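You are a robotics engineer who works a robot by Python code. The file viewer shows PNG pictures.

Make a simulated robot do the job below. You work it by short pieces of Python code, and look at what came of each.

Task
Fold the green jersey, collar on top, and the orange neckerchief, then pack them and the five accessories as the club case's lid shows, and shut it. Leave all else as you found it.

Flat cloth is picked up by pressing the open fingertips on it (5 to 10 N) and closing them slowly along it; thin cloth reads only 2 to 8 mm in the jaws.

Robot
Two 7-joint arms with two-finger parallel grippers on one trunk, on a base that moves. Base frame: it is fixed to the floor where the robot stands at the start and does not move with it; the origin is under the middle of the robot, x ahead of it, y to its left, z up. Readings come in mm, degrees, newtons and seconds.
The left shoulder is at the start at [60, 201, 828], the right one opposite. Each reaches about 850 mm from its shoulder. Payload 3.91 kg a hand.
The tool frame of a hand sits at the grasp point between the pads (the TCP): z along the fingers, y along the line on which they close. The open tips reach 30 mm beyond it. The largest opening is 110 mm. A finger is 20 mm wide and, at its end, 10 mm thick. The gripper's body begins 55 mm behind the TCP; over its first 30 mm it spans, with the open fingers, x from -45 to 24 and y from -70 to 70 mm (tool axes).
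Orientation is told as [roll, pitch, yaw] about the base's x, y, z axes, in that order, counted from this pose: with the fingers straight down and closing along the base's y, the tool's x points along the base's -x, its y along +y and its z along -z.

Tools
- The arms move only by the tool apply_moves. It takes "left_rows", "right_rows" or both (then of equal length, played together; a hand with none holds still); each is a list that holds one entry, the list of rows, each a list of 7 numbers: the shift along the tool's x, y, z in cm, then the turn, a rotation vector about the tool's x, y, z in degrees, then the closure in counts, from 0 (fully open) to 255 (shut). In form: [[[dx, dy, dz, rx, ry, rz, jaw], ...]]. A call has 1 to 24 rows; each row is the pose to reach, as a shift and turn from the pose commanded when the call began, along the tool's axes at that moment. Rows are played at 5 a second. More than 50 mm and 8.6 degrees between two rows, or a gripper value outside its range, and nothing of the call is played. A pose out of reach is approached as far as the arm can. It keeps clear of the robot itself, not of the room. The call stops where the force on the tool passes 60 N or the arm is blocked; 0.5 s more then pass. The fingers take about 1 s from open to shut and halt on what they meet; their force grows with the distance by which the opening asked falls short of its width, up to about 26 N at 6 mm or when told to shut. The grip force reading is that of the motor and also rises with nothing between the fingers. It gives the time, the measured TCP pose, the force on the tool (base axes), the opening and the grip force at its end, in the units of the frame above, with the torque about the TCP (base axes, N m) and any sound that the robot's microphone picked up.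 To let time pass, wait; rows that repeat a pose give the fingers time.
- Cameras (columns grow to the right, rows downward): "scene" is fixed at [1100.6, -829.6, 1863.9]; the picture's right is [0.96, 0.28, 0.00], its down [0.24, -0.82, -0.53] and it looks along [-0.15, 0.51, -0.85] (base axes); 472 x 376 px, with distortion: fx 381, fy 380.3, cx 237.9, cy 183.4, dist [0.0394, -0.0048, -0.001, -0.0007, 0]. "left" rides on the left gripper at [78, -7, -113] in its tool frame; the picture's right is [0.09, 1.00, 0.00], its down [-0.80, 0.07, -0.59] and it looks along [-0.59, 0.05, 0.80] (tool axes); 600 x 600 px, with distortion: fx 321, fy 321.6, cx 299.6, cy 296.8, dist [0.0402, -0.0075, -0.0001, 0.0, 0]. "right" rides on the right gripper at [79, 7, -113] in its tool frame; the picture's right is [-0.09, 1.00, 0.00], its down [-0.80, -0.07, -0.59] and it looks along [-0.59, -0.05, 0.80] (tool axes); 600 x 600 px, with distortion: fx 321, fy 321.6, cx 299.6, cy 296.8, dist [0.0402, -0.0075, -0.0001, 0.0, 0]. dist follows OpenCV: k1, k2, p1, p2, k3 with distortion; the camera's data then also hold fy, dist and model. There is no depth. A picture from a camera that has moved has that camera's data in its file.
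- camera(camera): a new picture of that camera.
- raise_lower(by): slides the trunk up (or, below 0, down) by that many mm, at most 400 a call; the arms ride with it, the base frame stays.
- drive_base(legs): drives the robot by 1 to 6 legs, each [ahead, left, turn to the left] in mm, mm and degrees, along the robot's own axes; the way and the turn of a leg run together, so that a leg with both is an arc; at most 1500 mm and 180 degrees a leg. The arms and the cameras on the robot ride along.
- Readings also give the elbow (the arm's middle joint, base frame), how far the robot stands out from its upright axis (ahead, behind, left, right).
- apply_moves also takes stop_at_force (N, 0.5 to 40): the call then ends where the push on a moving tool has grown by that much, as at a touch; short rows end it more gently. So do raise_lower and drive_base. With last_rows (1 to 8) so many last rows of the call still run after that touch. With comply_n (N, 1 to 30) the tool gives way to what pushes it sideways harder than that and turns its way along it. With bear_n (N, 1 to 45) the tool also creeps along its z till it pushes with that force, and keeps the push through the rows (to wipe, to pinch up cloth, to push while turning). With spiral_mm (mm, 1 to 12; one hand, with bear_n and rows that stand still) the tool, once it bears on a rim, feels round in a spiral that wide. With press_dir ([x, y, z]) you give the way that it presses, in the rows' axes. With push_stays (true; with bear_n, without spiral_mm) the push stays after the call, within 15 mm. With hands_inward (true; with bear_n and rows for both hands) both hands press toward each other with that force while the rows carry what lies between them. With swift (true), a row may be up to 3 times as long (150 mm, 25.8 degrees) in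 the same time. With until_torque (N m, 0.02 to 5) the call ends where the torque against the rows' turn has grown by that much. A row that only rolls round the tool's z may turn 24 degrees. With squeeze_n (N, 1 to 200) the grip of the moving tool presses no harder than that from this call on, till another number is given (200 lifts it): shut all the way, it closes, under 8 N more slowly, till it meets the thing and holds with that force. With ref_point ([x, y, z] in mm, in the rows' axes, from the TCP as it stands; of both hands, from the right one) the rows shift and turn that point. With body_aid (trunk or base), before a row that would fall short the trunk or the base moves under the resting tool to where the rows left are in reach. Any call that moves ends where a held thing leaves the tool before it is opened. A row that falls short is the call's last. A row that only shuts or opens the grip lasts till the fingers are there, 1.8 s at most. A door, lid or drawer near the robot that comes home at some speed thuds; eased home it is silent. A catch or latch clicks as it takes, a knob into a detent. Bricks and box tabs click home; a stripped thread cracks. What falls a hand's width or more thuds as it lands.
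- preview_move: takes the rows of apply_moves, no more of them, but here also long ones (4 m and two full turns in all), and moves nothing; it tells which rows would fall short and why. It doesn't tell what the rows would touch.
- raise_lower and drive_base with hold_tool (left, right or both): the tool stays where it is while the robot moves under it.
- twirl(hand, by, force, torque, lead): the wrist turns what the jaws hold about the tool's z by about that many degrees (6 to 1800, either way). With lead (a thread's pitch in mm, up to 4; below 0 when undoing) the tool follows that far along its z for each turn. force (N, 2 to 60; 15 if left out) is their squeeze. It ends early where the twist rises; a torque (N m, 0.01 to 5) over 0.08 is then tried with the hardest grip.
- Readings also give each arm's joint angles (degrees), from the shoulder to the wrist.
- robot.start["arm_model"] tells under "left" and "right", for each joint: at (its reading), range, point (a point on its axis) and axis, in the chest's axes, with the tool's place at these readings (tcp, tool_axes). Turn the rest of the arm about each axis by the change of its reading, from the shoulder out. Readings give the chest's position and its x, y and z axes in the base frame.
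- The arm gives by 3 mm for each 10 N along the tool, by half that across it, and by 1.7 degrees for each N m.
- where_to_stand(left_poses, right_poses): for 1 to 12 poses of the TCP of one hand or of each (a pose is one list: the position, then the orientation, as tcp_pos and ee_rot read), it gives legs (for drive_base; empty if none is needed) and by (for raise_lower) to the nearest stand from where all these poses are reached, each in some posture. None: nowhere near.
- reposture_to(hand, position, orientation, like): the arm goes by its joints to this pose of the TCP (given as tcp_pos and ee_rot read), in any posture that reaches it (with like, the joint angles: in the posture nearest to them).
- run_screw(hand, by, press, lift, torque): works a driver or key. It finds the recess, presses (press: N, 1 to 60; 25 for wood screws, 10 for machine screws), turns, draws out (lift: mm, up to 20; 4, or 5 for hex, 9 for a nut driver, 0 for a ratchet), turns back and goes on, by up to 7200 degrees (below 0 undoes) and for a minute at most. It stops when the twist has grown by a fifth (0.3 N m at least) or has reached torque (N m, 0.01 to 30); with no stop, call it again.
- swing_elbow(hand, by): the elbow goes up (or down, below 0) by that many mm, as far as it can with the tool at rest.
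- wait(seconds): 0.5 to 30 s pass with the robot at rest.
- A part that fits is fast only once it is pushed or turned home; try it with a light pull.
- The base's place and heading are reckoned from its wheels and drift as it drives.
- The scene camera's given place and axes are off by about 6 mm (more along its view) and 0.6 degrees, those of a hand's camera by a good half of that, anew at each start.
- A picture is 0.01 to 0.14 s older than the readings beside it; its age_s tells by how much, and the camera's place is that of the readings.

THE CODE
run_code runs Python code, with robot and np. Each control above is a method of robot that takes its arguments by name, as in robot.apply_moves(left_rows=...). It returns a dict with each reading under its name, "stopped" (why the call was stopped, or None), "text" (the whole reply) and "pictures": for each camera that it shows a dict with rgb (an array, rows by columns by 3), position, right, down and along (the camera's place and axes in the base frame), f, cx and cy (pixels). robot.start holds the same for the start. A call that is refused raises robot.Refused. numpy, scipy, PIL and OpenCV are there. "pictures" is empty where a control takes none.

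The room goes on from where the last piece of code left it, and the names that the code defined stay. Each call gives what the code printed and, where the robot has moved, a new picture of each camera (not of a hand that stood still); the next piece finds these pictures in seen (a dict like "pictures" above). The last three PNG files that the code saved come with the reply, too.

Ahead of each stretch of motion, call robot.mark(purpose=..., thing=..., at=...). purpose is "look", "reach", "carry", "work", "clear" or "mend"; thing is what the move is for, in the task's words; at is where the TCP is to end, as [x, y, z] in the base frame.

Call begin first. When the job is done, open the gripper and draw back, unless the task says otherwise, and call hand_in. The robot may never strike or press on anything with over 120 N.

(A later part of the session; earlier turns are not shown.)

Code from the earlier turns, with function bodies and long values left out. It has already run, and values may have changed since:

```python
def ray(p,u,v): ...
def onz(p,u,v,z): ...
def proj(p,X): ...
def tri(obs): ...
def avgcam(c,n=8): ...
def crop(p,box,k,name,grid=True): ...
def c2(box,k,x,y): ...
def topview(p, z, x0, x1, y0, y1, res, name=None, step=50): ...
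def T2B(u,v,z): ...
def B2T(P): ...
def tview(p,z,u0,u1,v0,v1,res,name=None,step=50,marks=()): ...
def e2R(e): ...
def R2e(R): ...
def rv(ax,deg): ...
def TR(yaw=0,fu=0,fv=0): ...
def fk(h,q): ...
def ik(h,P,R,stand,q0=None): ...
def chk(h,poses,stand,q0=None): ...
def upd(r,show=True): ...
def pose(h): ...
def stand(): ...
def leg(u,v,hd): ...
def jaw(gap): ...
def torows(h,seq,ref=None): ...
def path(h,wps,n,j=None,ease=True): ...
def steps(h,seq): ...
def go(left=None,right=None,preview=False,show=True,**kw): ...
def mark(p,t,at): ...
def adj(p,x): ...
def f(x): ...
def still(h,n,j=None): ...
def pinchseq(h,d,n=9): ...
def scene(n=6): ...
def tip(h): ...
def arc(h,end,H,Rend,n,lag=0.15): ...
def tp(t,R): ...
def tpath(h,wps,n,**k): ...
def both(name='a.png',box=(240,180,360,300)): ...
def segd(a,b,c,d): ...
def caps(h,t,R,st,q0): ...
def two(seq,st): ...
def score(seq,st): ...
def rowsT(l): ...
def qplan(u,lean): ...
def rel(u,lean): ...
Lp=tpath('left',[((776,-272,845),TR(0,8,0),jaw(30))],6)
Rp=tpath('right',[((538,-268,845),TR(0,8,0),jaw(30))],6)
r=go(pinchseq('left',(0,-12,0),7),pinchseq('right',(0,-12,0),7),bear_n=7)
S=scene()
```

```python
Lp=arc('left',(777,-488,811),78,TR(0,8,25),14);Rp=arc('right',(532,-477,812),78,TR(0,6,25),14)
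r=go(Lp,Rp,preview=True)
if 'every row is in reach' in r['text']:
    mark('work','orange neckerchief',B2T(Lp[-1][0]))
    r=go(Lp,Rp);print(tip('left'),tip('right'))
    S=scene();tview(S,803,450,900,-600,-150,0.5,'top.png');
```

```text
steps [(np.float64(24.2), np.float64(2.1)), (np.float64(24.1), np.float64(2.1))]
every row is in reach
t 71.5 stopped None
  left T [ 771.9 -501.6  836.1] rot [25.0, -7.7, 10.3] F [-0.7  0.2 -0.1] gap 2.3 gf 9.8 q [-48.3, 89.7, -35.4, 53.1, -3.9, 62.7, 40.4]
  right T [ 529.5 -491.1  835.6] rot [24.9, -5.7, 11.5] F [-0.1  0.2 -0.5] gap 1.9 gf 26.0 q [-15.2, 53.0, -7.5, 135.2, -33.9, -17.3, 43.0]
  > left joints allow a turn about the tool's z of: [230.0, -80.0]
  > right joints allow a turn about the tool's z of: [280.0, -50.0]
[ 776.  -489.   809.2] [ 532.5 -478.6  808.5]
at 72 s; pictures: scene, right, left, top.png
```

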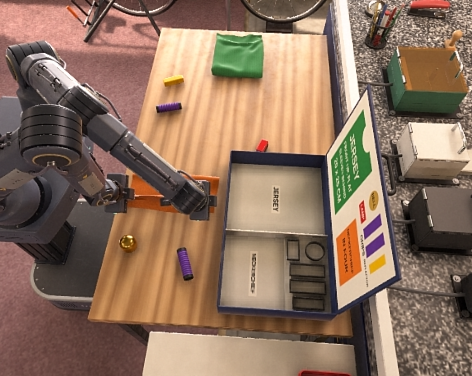

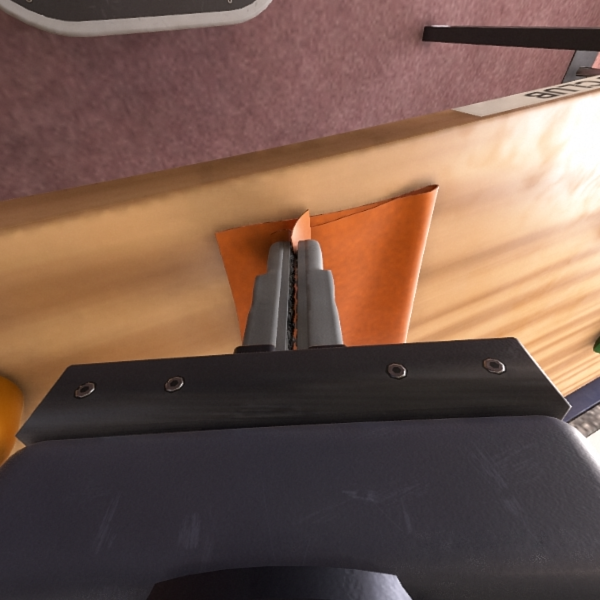

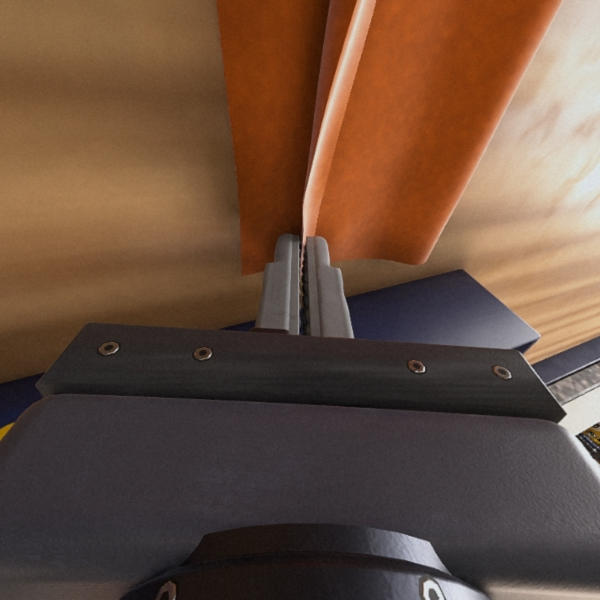

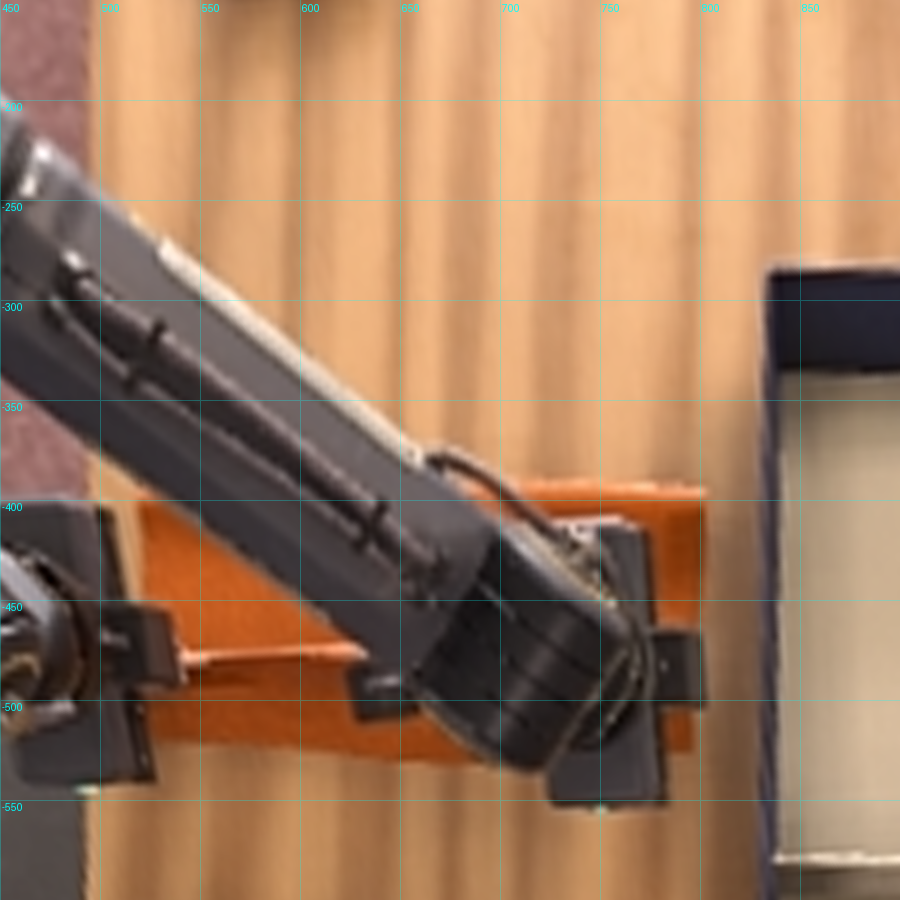

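```python
def rel2(u,v,z,lean):
    return [((u,v-3,z+4),TR(0,lean,18),jaw(18),2),((u,v-22,z+1),TR(0,lean,9),jaw(18),4),((u,v-46,z),TR(0,lean,2),jaw(18),7),((u,v-50,z+30),TR(0,lean,0),jaw(20),9)]
Lp=tpath('left',rel2(776,-489,806,8)+[((700,-400,880),TR(-45,4,-8),jaw(30),16),((545,-400,850),TR(-90,0,-15),jaw(30),24)],24,ease=False)
Rp=tpath('right',rel2(532,-478,807,6)+[((530,-540,860),TR(45,3,8),jaw(30),16),((540,-497,850),TR(90,0,15),jaw(30),24)],24,ease=False)
r=go(Lp,Rp,preview=True)
```

```text
steps [(np.float64(32.6), np.float64(6.5)), (np.float64(16.6), np.float64(6.5))]
every row is in reach
at 72 s; pictures: scene
```

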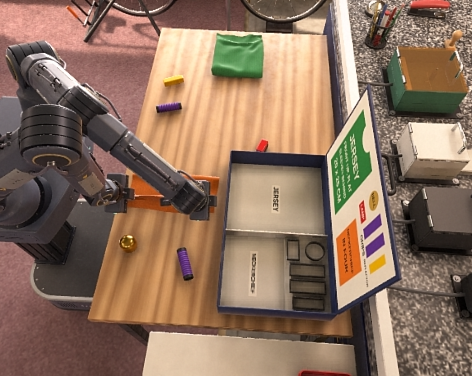

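```python
mark('clear','orange neckerchief',B2T(Lp[8][0]))
go(Lp[:9],Rp[:9],show=False)
mark('reach','orange neckerchief',B2T(Lp[-1][0]))
r=go(Lp[9:],Rp[9:])
L7=avgcam('left',3);R7=avgcam('right',3)
tview(L7,802,450,850,-600,-300,0.5,'a.png');tview(R7,802,450,850,-600,-300,0.5,'b.png');
S=scene();tview(S,803,450,900,-700,-250,0.5,'top.png');
```

```text
t 78.0 stopped None
  left T [ 544.4 -392.   879.7] rot [-0.1, -14.9, -77.6] F [ 0.  -0.3  0.2] gap 30.0 gf 0.1 q [-18.4, 43.1, -0.3, 129.2, -26.8, 10.4, -45.5]
  right T [ 540.2 -504.   879.3] rot [-0.2, -15.2, 102.5] F [ 0.   0.1 -0.3] gap 30.0 gf 0.0 q [-6.7, 42.1, 9.3, 131.3, -55.1, 13.5, -22.0]
  > left joints allow a turn about the tool's z of: [170.0, -310.0]
  > right joints allow a turn about the tool's z of: [320.0, -170.0]
at 78 s; pictures: scene, right, left, a.png, b.png, top.png
```

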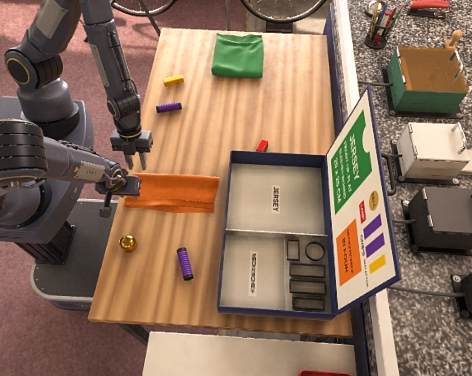

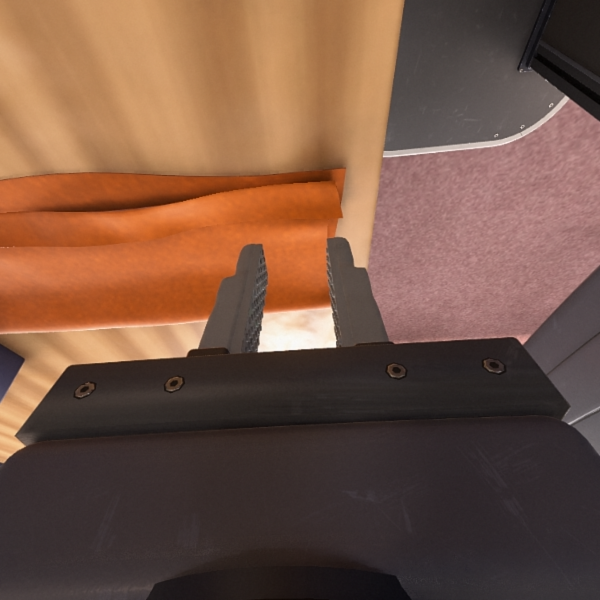

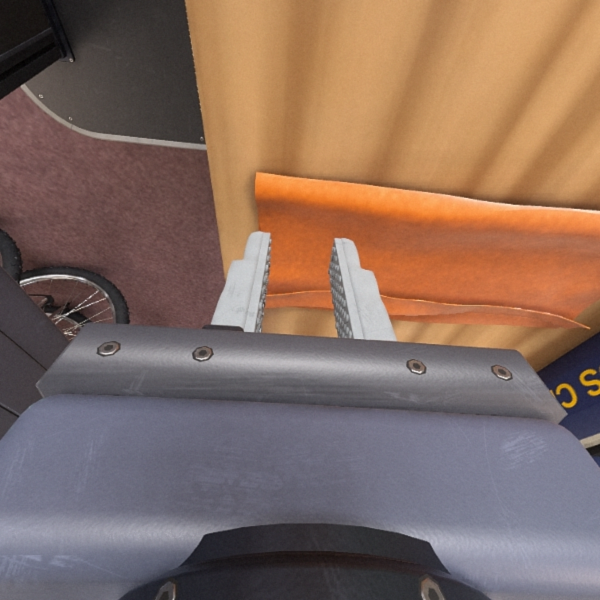

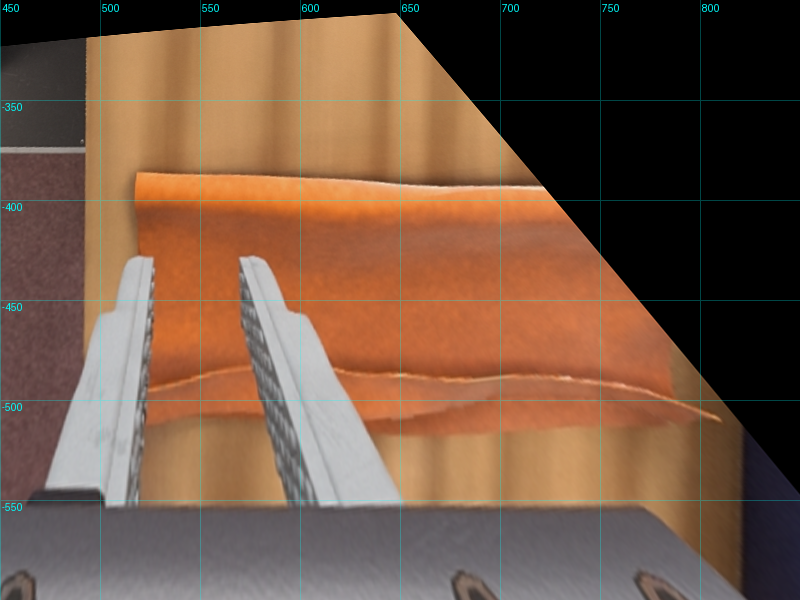

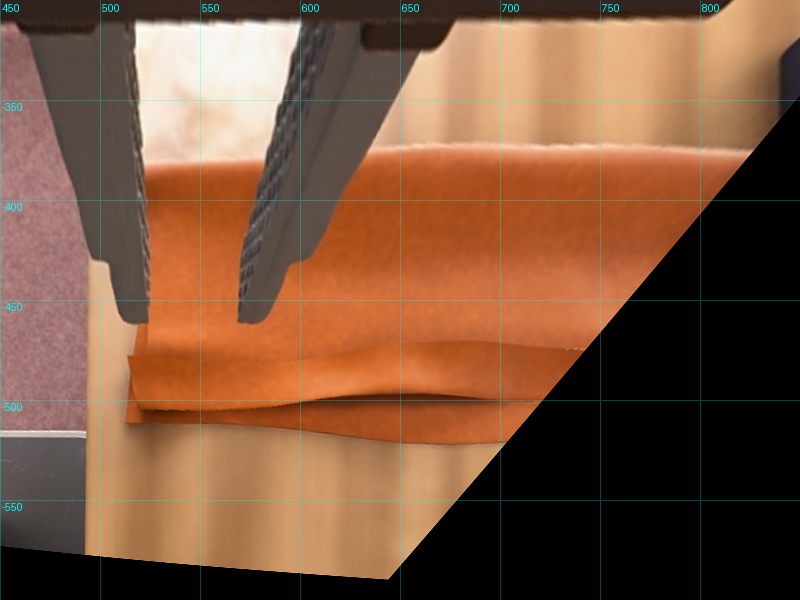

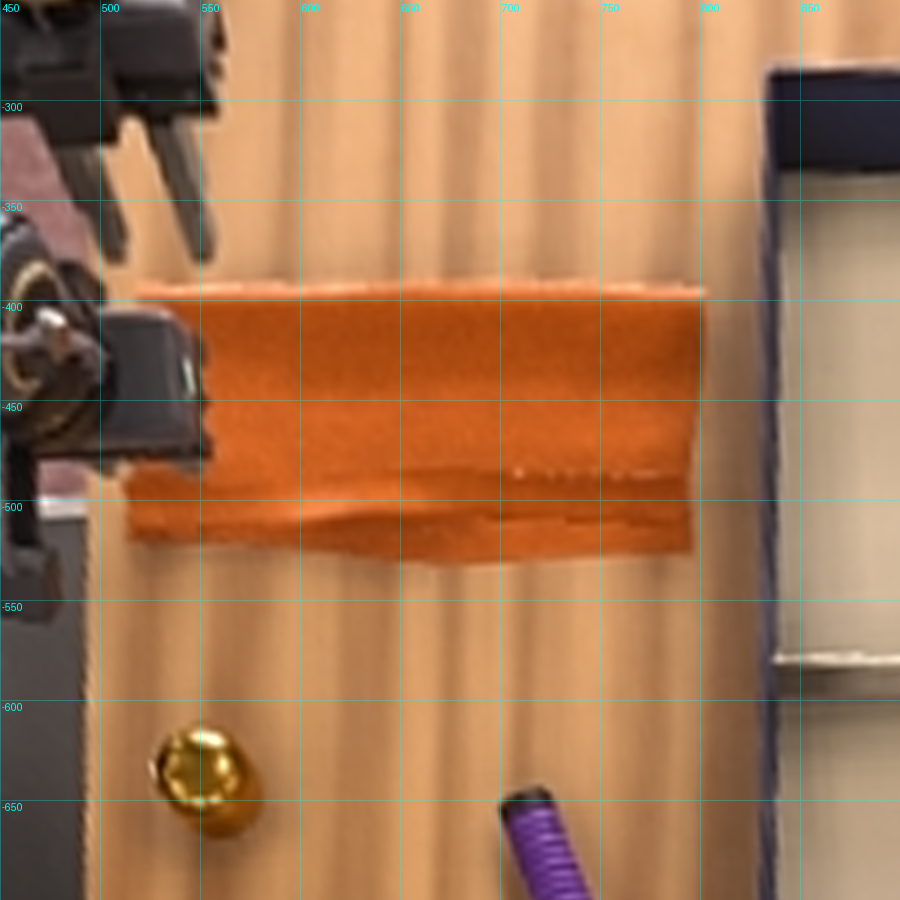

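```python
def sweep(u,z,yaw,pre):
    return pre+[((u,-455,z+12),TR(yaw),None,8),((u,-458,z),None,None,10),((u,-490,z),None,None,14),((u,-526,z),None,None,18),((u,-530,z+28),None,None,20)]
Lp=tpath('left',sweep(755,802.8,-90,[((680,-410,850),TR(-90,0,-5),jaw(30),4)]),20,ease=False)
Rp=tpath('right',sweep(548,803.8,90,[((544,-485,845),TR(90,0,8),jaw(30),4)]),20,ease=False)
r=go(Lp,Rp,preview=True)
if 'every row is in reach' in r['text']:
    mark('mend','orange neckerchief',B2T(Lp[-1][0]))
    r=go(Lp,Rp);print(tip('left'),tip('right'))
    L7=avgcam('left',3);R7=avgcam('right',3)
    tview(L7,802,450,850,-600,-300,0.5,'a.png');tview(R7,802,450,850,-600,-300,0.5,'b.png');
    S=scene();tview(S,803,450,900,-700,-250,0.5,'top.png');
```

```text
steps [(np.float64(39.8), np.float64(2.5)), (np.float64(18.7), np.float64(2.0))]
every row is in reach
t 82.4 stopped None
  left T [ 756.2 -529.9  860.8] rot [-0.1, -0.2, -77.3] F [-0.2 -0.3 -0.1] gap 30.0 gf 0.1 q [-27.6, 74.4, 2.3, 62.9, -24.1, 55.0, -45.3]
  right T [ 548.  -530.9  862.1] rot [0.1, 0.0, 102.6] F [ 0.1  0.2 -0.4] gap 30.0 gf 0.2 q [-17.4, 46.1, 1.8, 127.6, -58.6, 23.9, -13.9]
  > left joints allow a turn about the tool's z of: [140.0, -250.0]
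  > right joints allow a turn about the tool's z of: [300.0, -170.0]
[ 756.2 -530.   830.8] [ 547.9 -530.9  832.1]
at 83 s; pictures: scene, right, left, a.png, b.png, top.png
```

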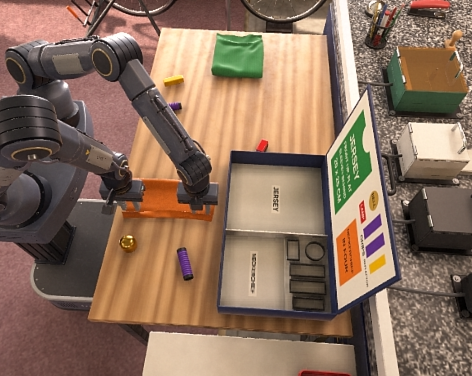

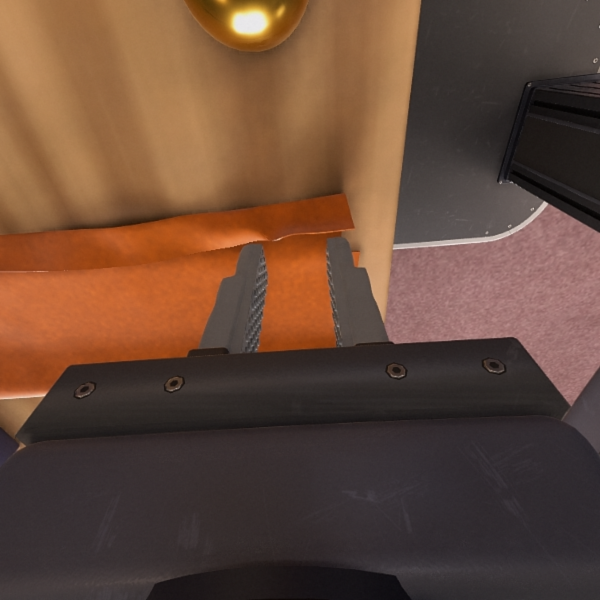

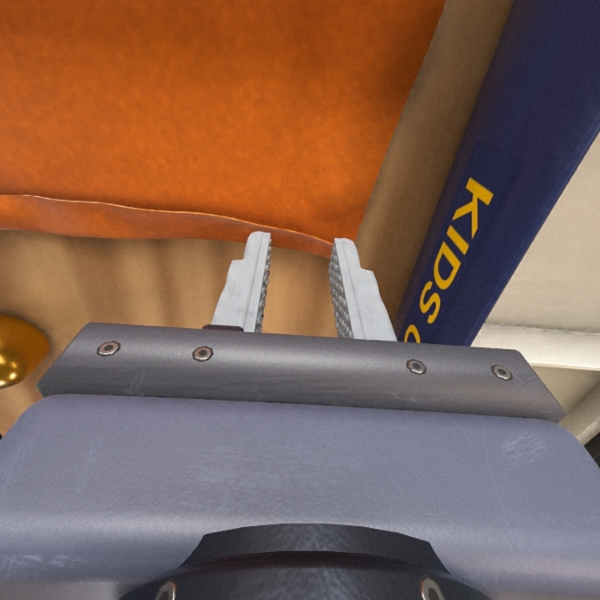

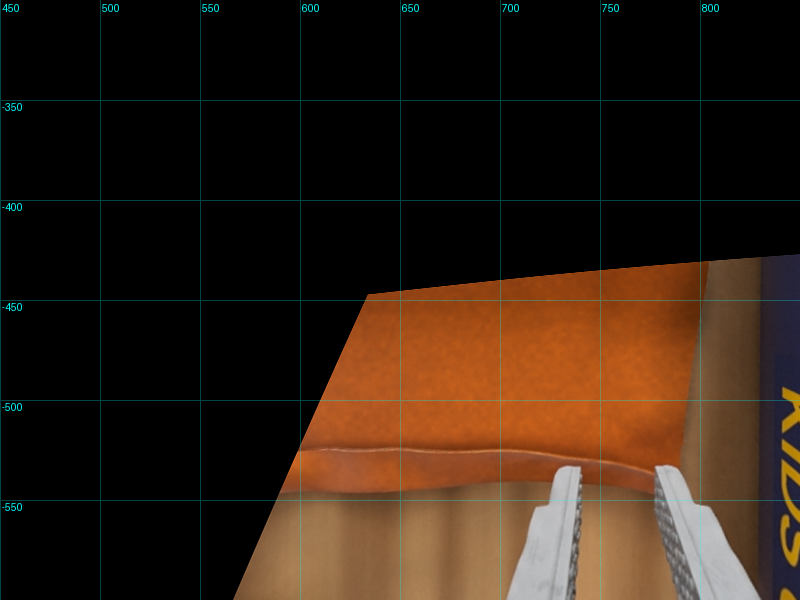

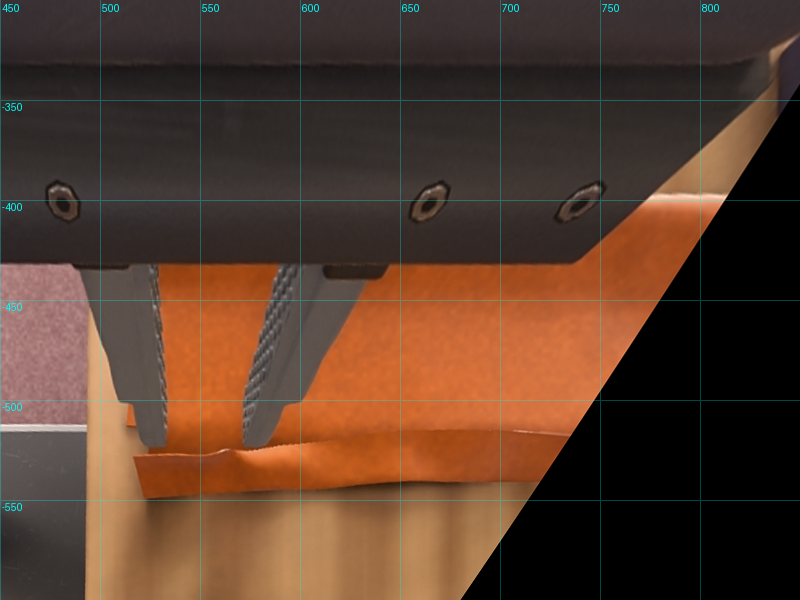

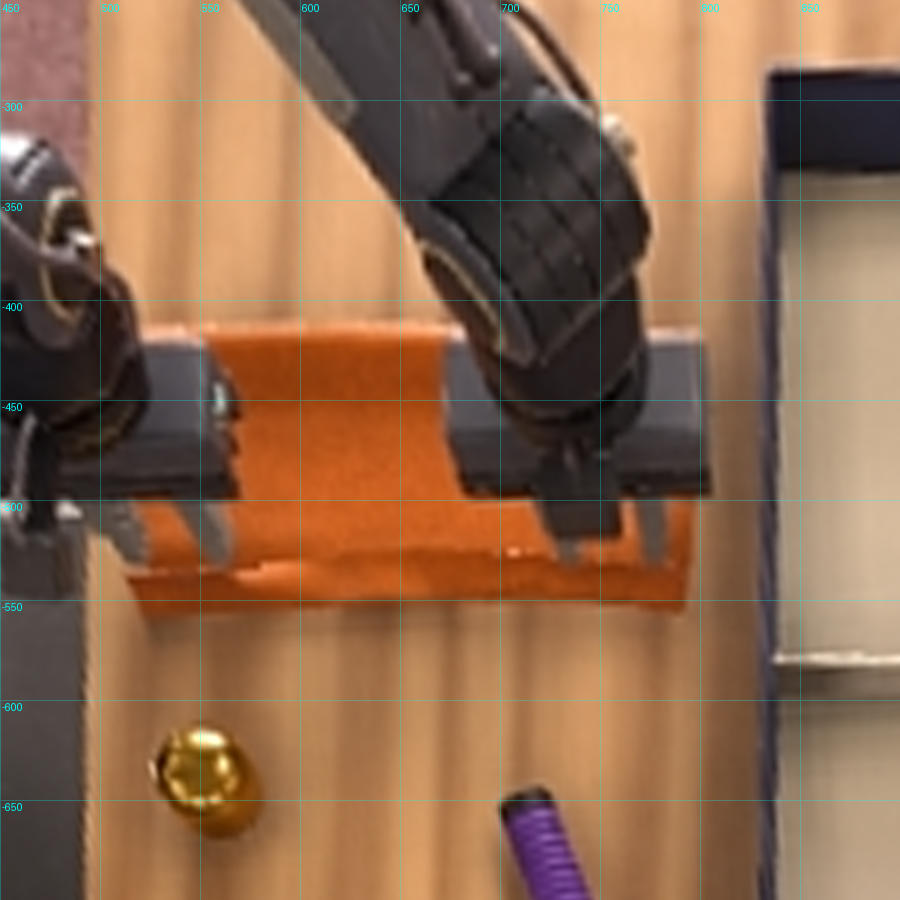

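```python
Lp=tpath('left',[((762,-512,832),TR(-20,0,-3),jaw(12),9),((762,-508,810),TR(0,0,-4),jaw(12),13)],13,ease=False)
Rp=tpath('right',[((545,-512,832),TR(20,0,-3),jaw(12),9),((545,-508,811),TR(0,0,-4),jaw(12),13)],13,ease=False)
r=go(Lp,Rp,preview=True)
if 'every row is in reach' in r['text']:
    mark('mend','orange neckerchief',B2T(Lp[-1][0]))
    r=go(Lp,Rp);print(tip('left'),tip('right'))
    both(box=(200,140,400,340))
```

```text
steps [(np.float64(7.6), np.float64(7.8)), (np.float64(7.2), np.float64(7.8))]
every row is in reach
t 85.8 stopped None
  left T [ 762.4 -505.4  840. ] rot [-3.9, 0.1, 12.8] F [0.2 0.2 0.3] gap 11.0 gf 0.1 q [-32.0, 74.6, -14.2, 66.7, -0.8, 46.6, 28.2]
  right T [ 545.  -506.1  840.9] rot [-4.0, 0.1, 12.5] F [0.1 0.1 0.1] gap 11.0 gf 0.1 q [-40.7, 55.3, -17.7, 124.0, -25.3, 15.3, 54.0]
  > left joints allow a turn about the tool's z of: [230.0, -90.0]
  > right joints allow a turn about the tool's z of: [200.0, -270.0]
[ 762.4 -507.4  810.1] [ 545.  -508.2  811. ]
at 86 s; pictures: scene, right, left, a.png
```

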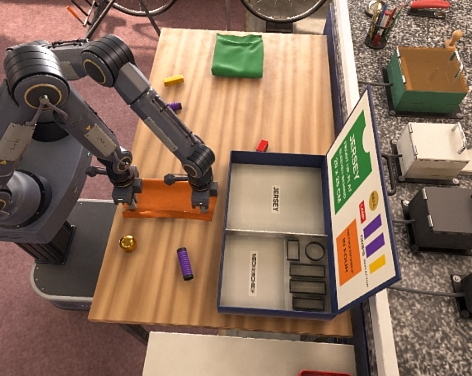

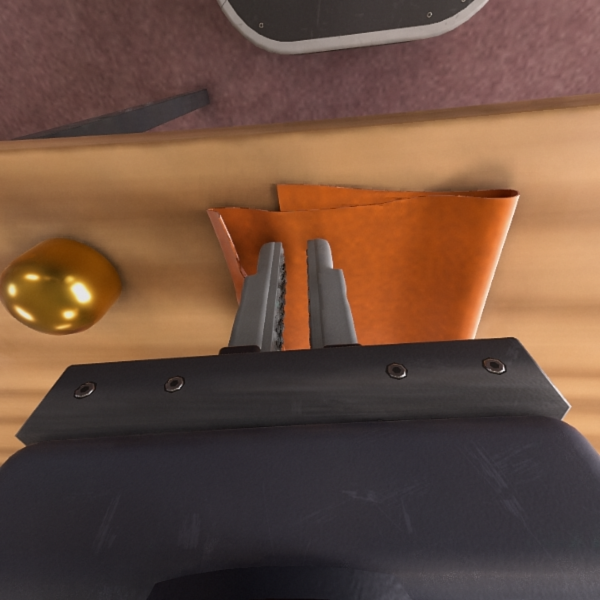

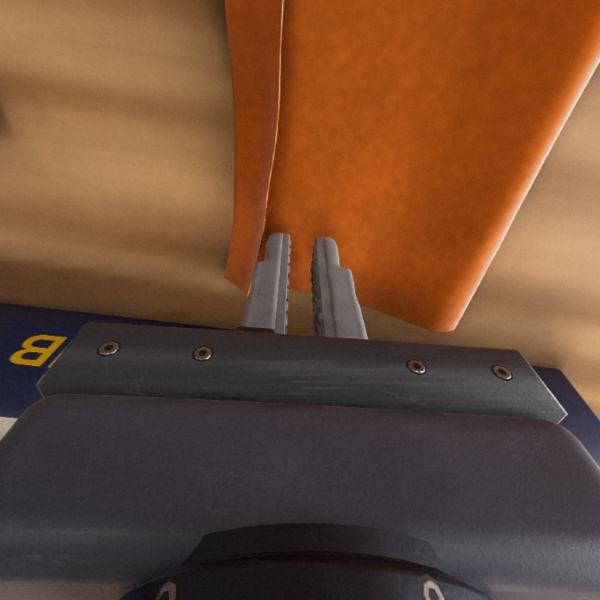

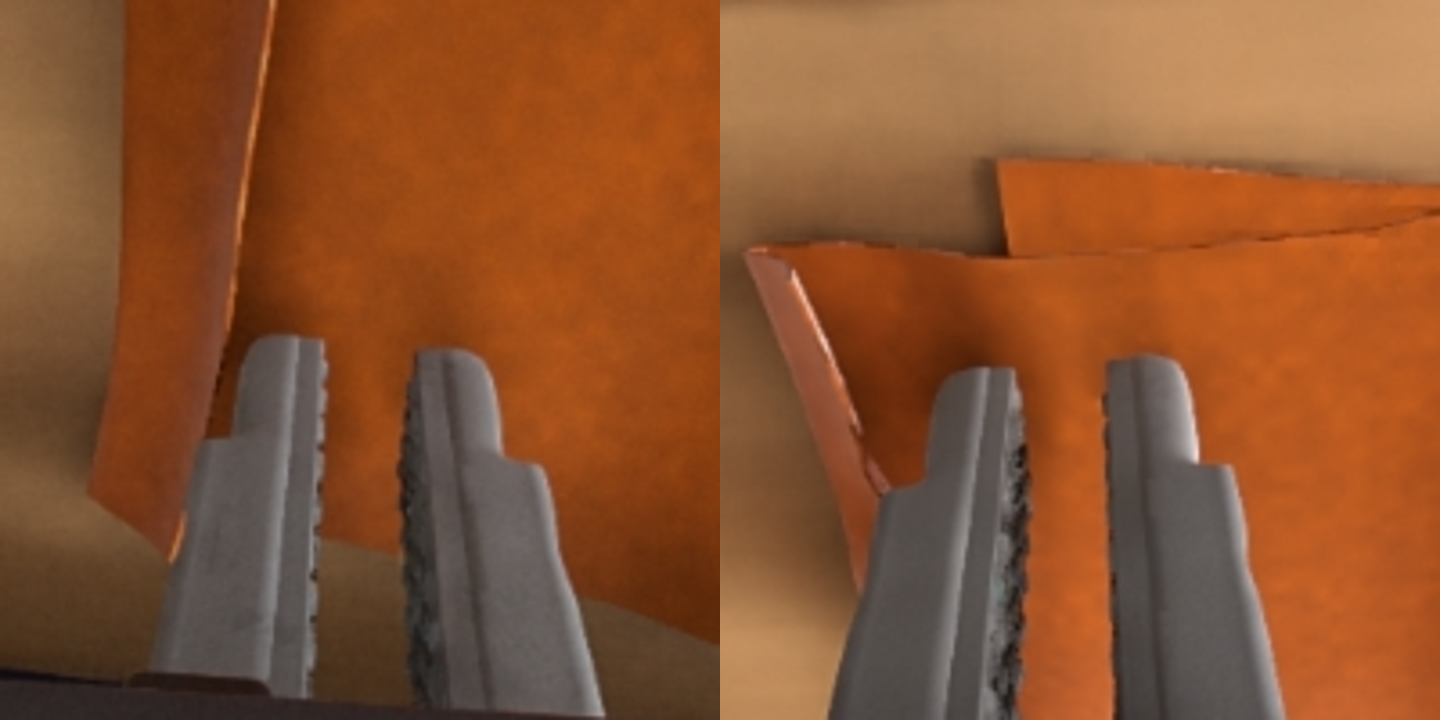

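```python
go(still('left',4),still('right',4),bear_n=3,show=False);print(tip('left'),tip('right'))
def spread(h,dA,dB,n=11):
    t0=tip(h);g0=11;out=[]
    for i in range(1,n+1):
        s=i/n;g=g0+(dA+dB)*s;tl=-min(4,np.degrees(1.5/(g+10)))
        R=TR(0,0,tl);out.append((T2B(*tp(t0+[0,(dA-dB)/2*s,0],R)),R,jaw(g)))
    return out+[out[-1]]
r=go(spread('left',45,12),spread('right',54,6),bear_n=3);print(tip('left'),tip('right'))
both(box=(160,120,440,400))
S=scene();tview(S,803,450,900,-700,-250,0.5,'top.png');
```

```text
[ 762.4 -508.   805.8] [ 544.8 -508.2  807.4]
t 89.7 stopped None
  left T [ 762.5 -490.8  831.7] rot [-1.2, 0.0, 12.6] F [ 0.  -0.7  2. ] gap 67.6 gf 0.1 q [-32.2, 75.3, -15.8, 67.0, -2.0, 46.9, 28.6]
  right T [ 545.1 -483.6  832.5] rot [-1.0, 0.0, 12.7] F [-0.2 -1.4  6.7] gap 71.1 gf 0.1 q [-40.0, 57.2, -15.2, 122.4, -24.1, 13.2, 54.2]
  > left joints allow a turn about the tool's z of: [230.0, -70.0]
  > right joints allow a turn about the tool's z of: [200.0, -270.0]
[ 762.5 -491.4  801.7] [ 545.1 -484.1  802.5]
at 90 s; pictures: scene, right, left, a.png, top.png
```

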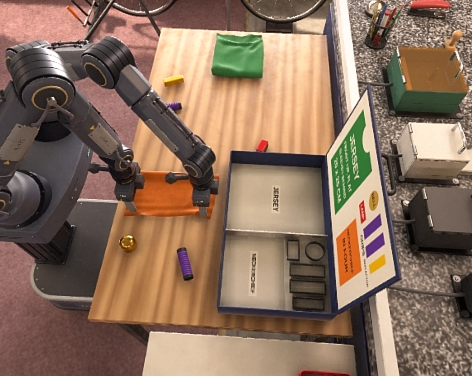

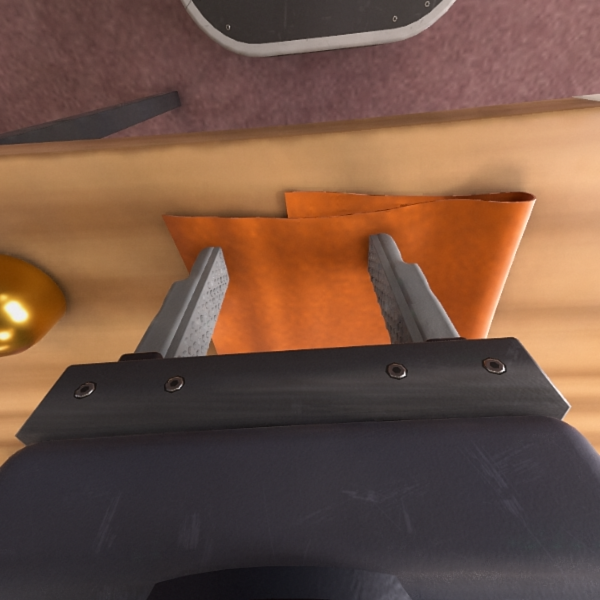

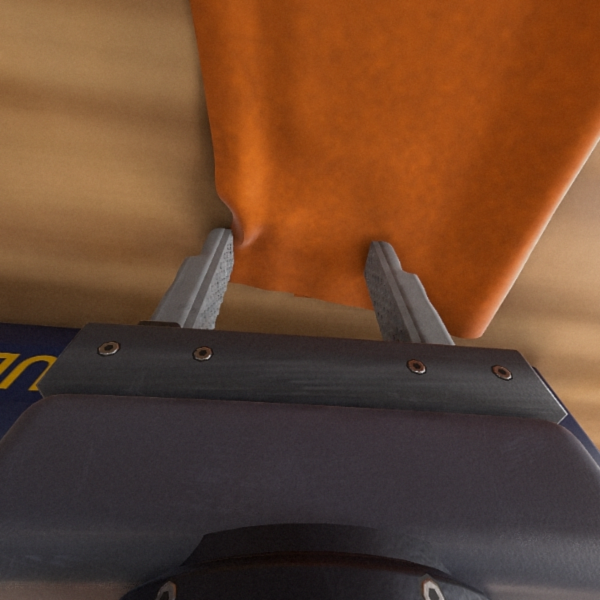

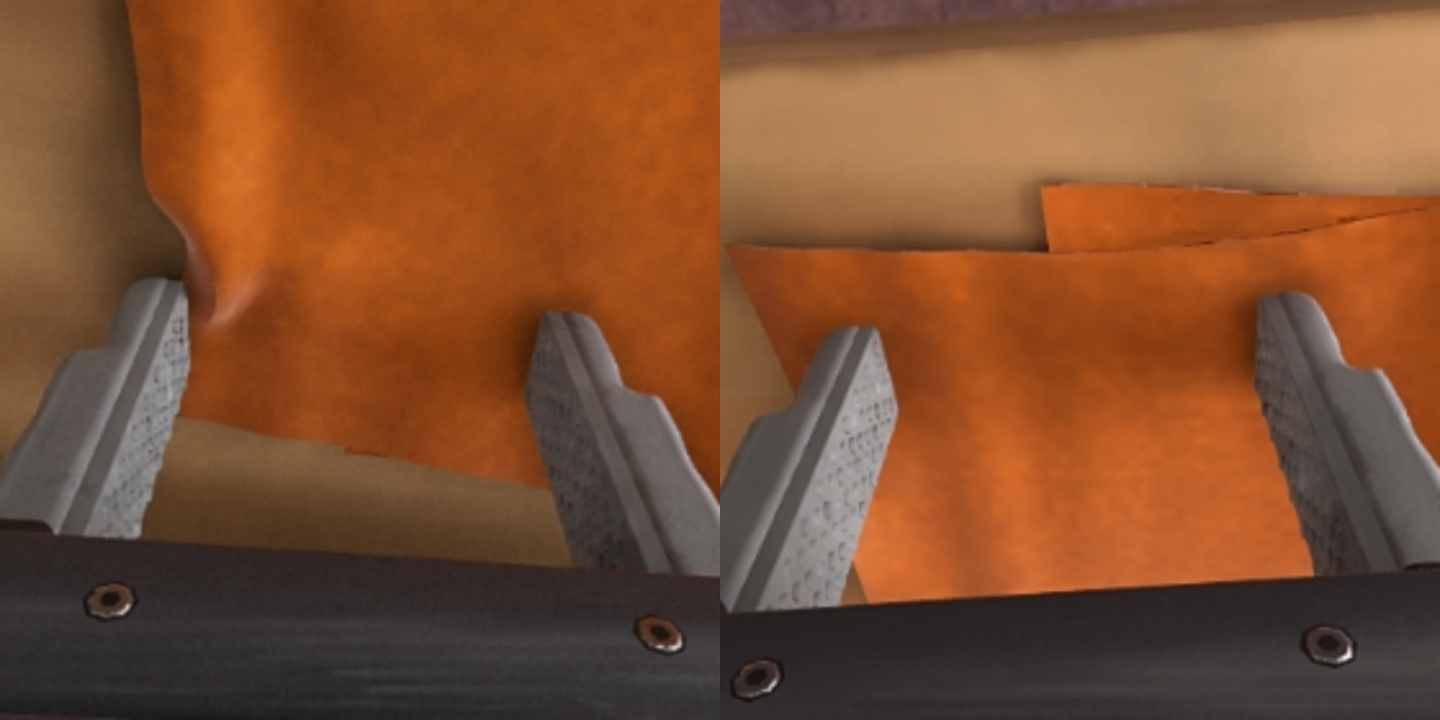

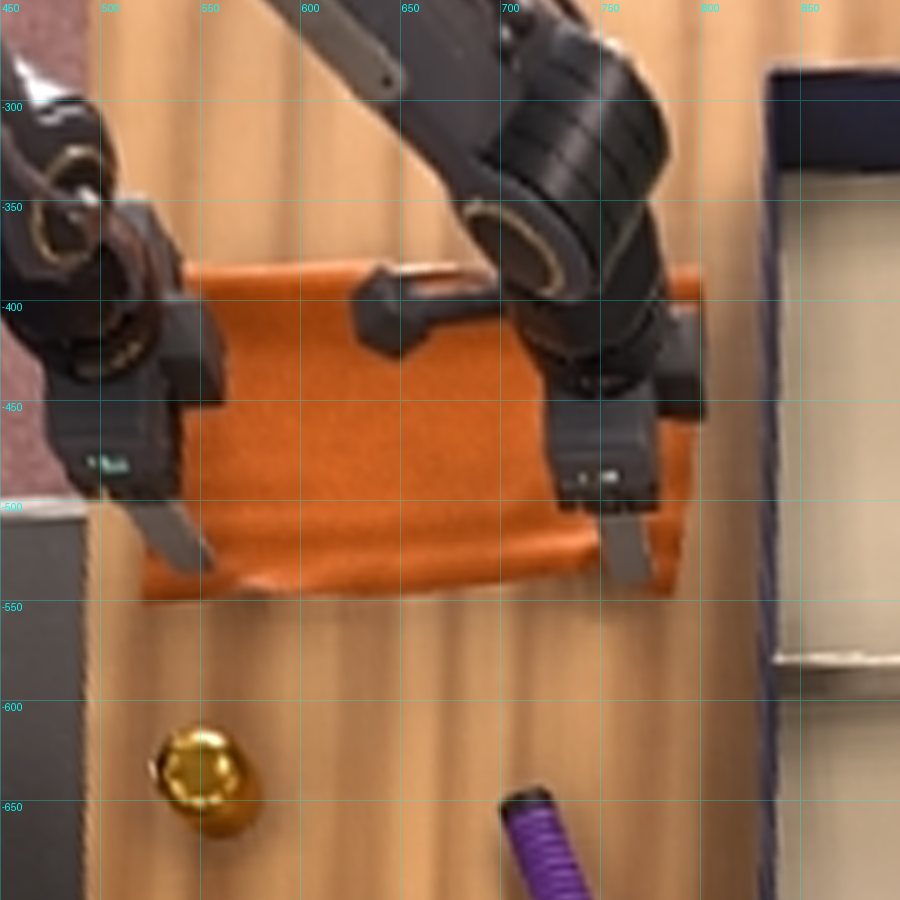

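```python
L8=avgcam('left',2);R8=avgcam('right',2)
print('near bottom corner',B2T(onz(R8,285,191.5,801))+[-3.5,2,0],'near top corner',B2T(onz(R8,162.5,215,801))+[-3.5,2,0],'fold',B2T(onz(R8,535,198,804)))
print('far bottom corner',B2T(onz(L8,294,296.5,801)),'fold',B2T(onz(L8,484,337,804)),'top edge',B2T(onz(L8,216,180,801)))
Lp=tpath('left',[((763,-494,814),TR(0),jaw(66),2),((765,-521,814),TR(0),jaw(24),6),((765,-522,805),TR(0),jaw(24),8)],8,ease=False)
Rp=tpath('right',[((545,-487,815),TR(0),jaw(70),2),((543,-517,815),TR(0),jaw(26),6),((543,-518,806),TR(0),jaw(26),8)],8,ease=False)
mark('mend','orange neckerchief',B2T(Lp[-1][0]))
go(Lp,Rp,show=False)
go(still('left',4),still('right',4),bear_n=7,show=False);print(tip('left'),tip('right'))
r=go(pinchseq('left',(0,9,0),5),pinchseq('right',(0,10,0),5),bear_n=7);print(tip('left'),tip('right'))
both(box=(160,120,440,400))
```

```text
near bottom corner [ 511.  -486.2  801. ] near top corner [ 517.7 -545.4  801. ] fold [ 525.9 -379.1  804. ]
far bottom corner [ 790.1 -491.9  801. ] fold [ 805.4 -379.7  804. ] top edge [ 730.7 -530.8  801. ]
[ 765.2 -522.6  800.4] [ 542.3 -518.2  801.5]
t 94.6 stopped None
  left T [ 765.7 -515.3  830.4] rot [0.2, -0.3, 12.6] F [-1.  -1.8  7. ] gap 1.9 gf 10.5 q [-34.4, 78.6, -16.3, 61.7, -2.2, 50.1, 31.3]
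  right T [ 542.4 -508.7  831.5] rot [-0.1, 0.1, 12.6] F [ 0.6 -1.9  6.5] gap 1.9 gf 13.0 q [-36.8, 55.7, -16.8, 125.4, -25.4, 10.1, 51.3]
  > left joints allow a turn about the tool's z of: [230.0, -70.0]
  > right joints allow a turn about the tool's z of: [210.0, -270.0]
[ 765.9 -515.2  800.4] [ 542.3 -508.7  801.5]
at 95 s; pictures: scene, right, left, a.png
```

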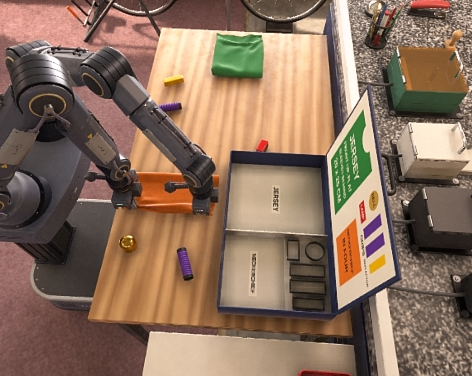

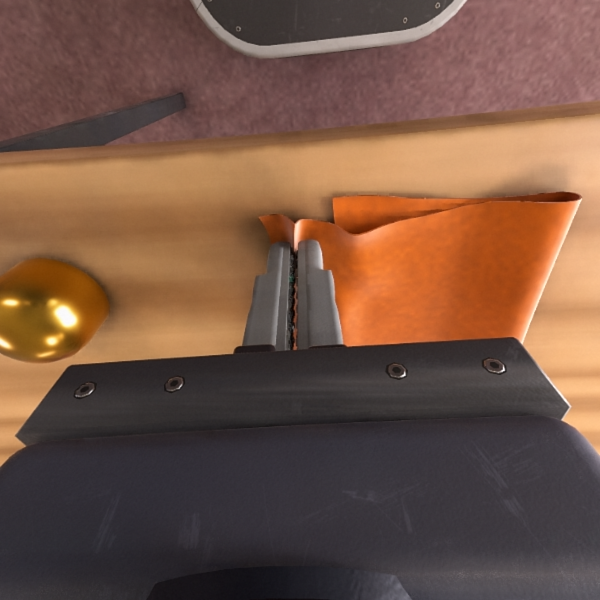

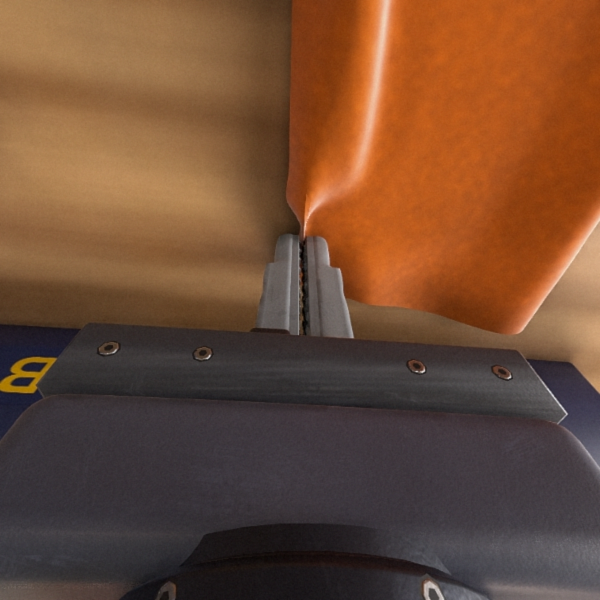

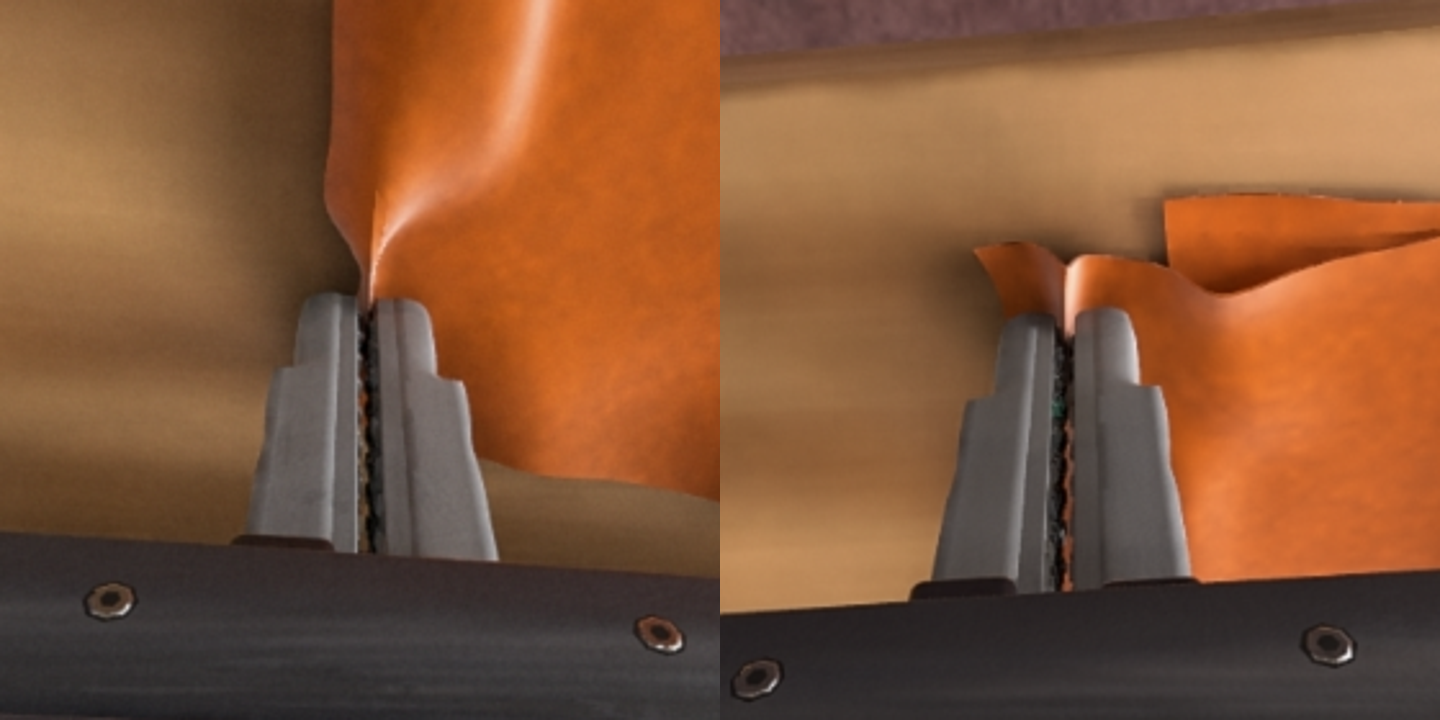

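```python
Lp=tpath('left',[((765,-470,845)),((765,-400,888)),((765,-375,893)),((765,-420,858)),((764,-464,809))] and [((765,-470,845),),((765,-400,888),),((765,-375,893),),((765,-425,855),),((764,-464,809),)],15)
Rp=tpath('right',[((542,-463,843),),((541,-392,880),),((541,-368,884),),((540,-412,850),),((539,-447,810),)],15)
r=go(Lp,Rp,preview=True)
if 'every row is in reach' in r['text']:
    mark('mend','orange neckerchief',B2T(Lp[-1][0]))
    r=go(Lp,Rp);print(tip('left'),tip('right'))
    both(box=(160,120,560,400))
    S=scene();tview(S,803,450,900,-700,-250,0.5,'top.png');
```

```text
steps [(np.float64(27.8), np.float64(0.0)), (np.float64(25.9), np.float64(0.0))]
every row is in reach
t 98.0 stopped None
  left T [ 762.9 -461.9  836.2] rot [0.0, 0.0, 12.6] F [-0.4  0.4  0.5] gap 1.9 gf 10.1 q [-30.8, 72.8, -16.5, 70.5, -3.5, 45.9, 27.3]
  right T [ 539.1 -446.4  838.8] rot [0.0, 0.2, 12.6] F [0.4 0.  1.1] gap 1.9 gf 12.8 q [-44.0, 57.9, -12.9, 119.9, -19.7, 15.8, 55.4]
  > left joints allow a turn about the tool's z of: [230.0, -70.0]
  > right joints allow a turn about the tool's z of: [190.0, -270.0]
[ 762.9 -461.9  806.2] [ 539.  -446.4  808.8]
at 98 s; pictures: scene, right, left, a.png, top.png
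```

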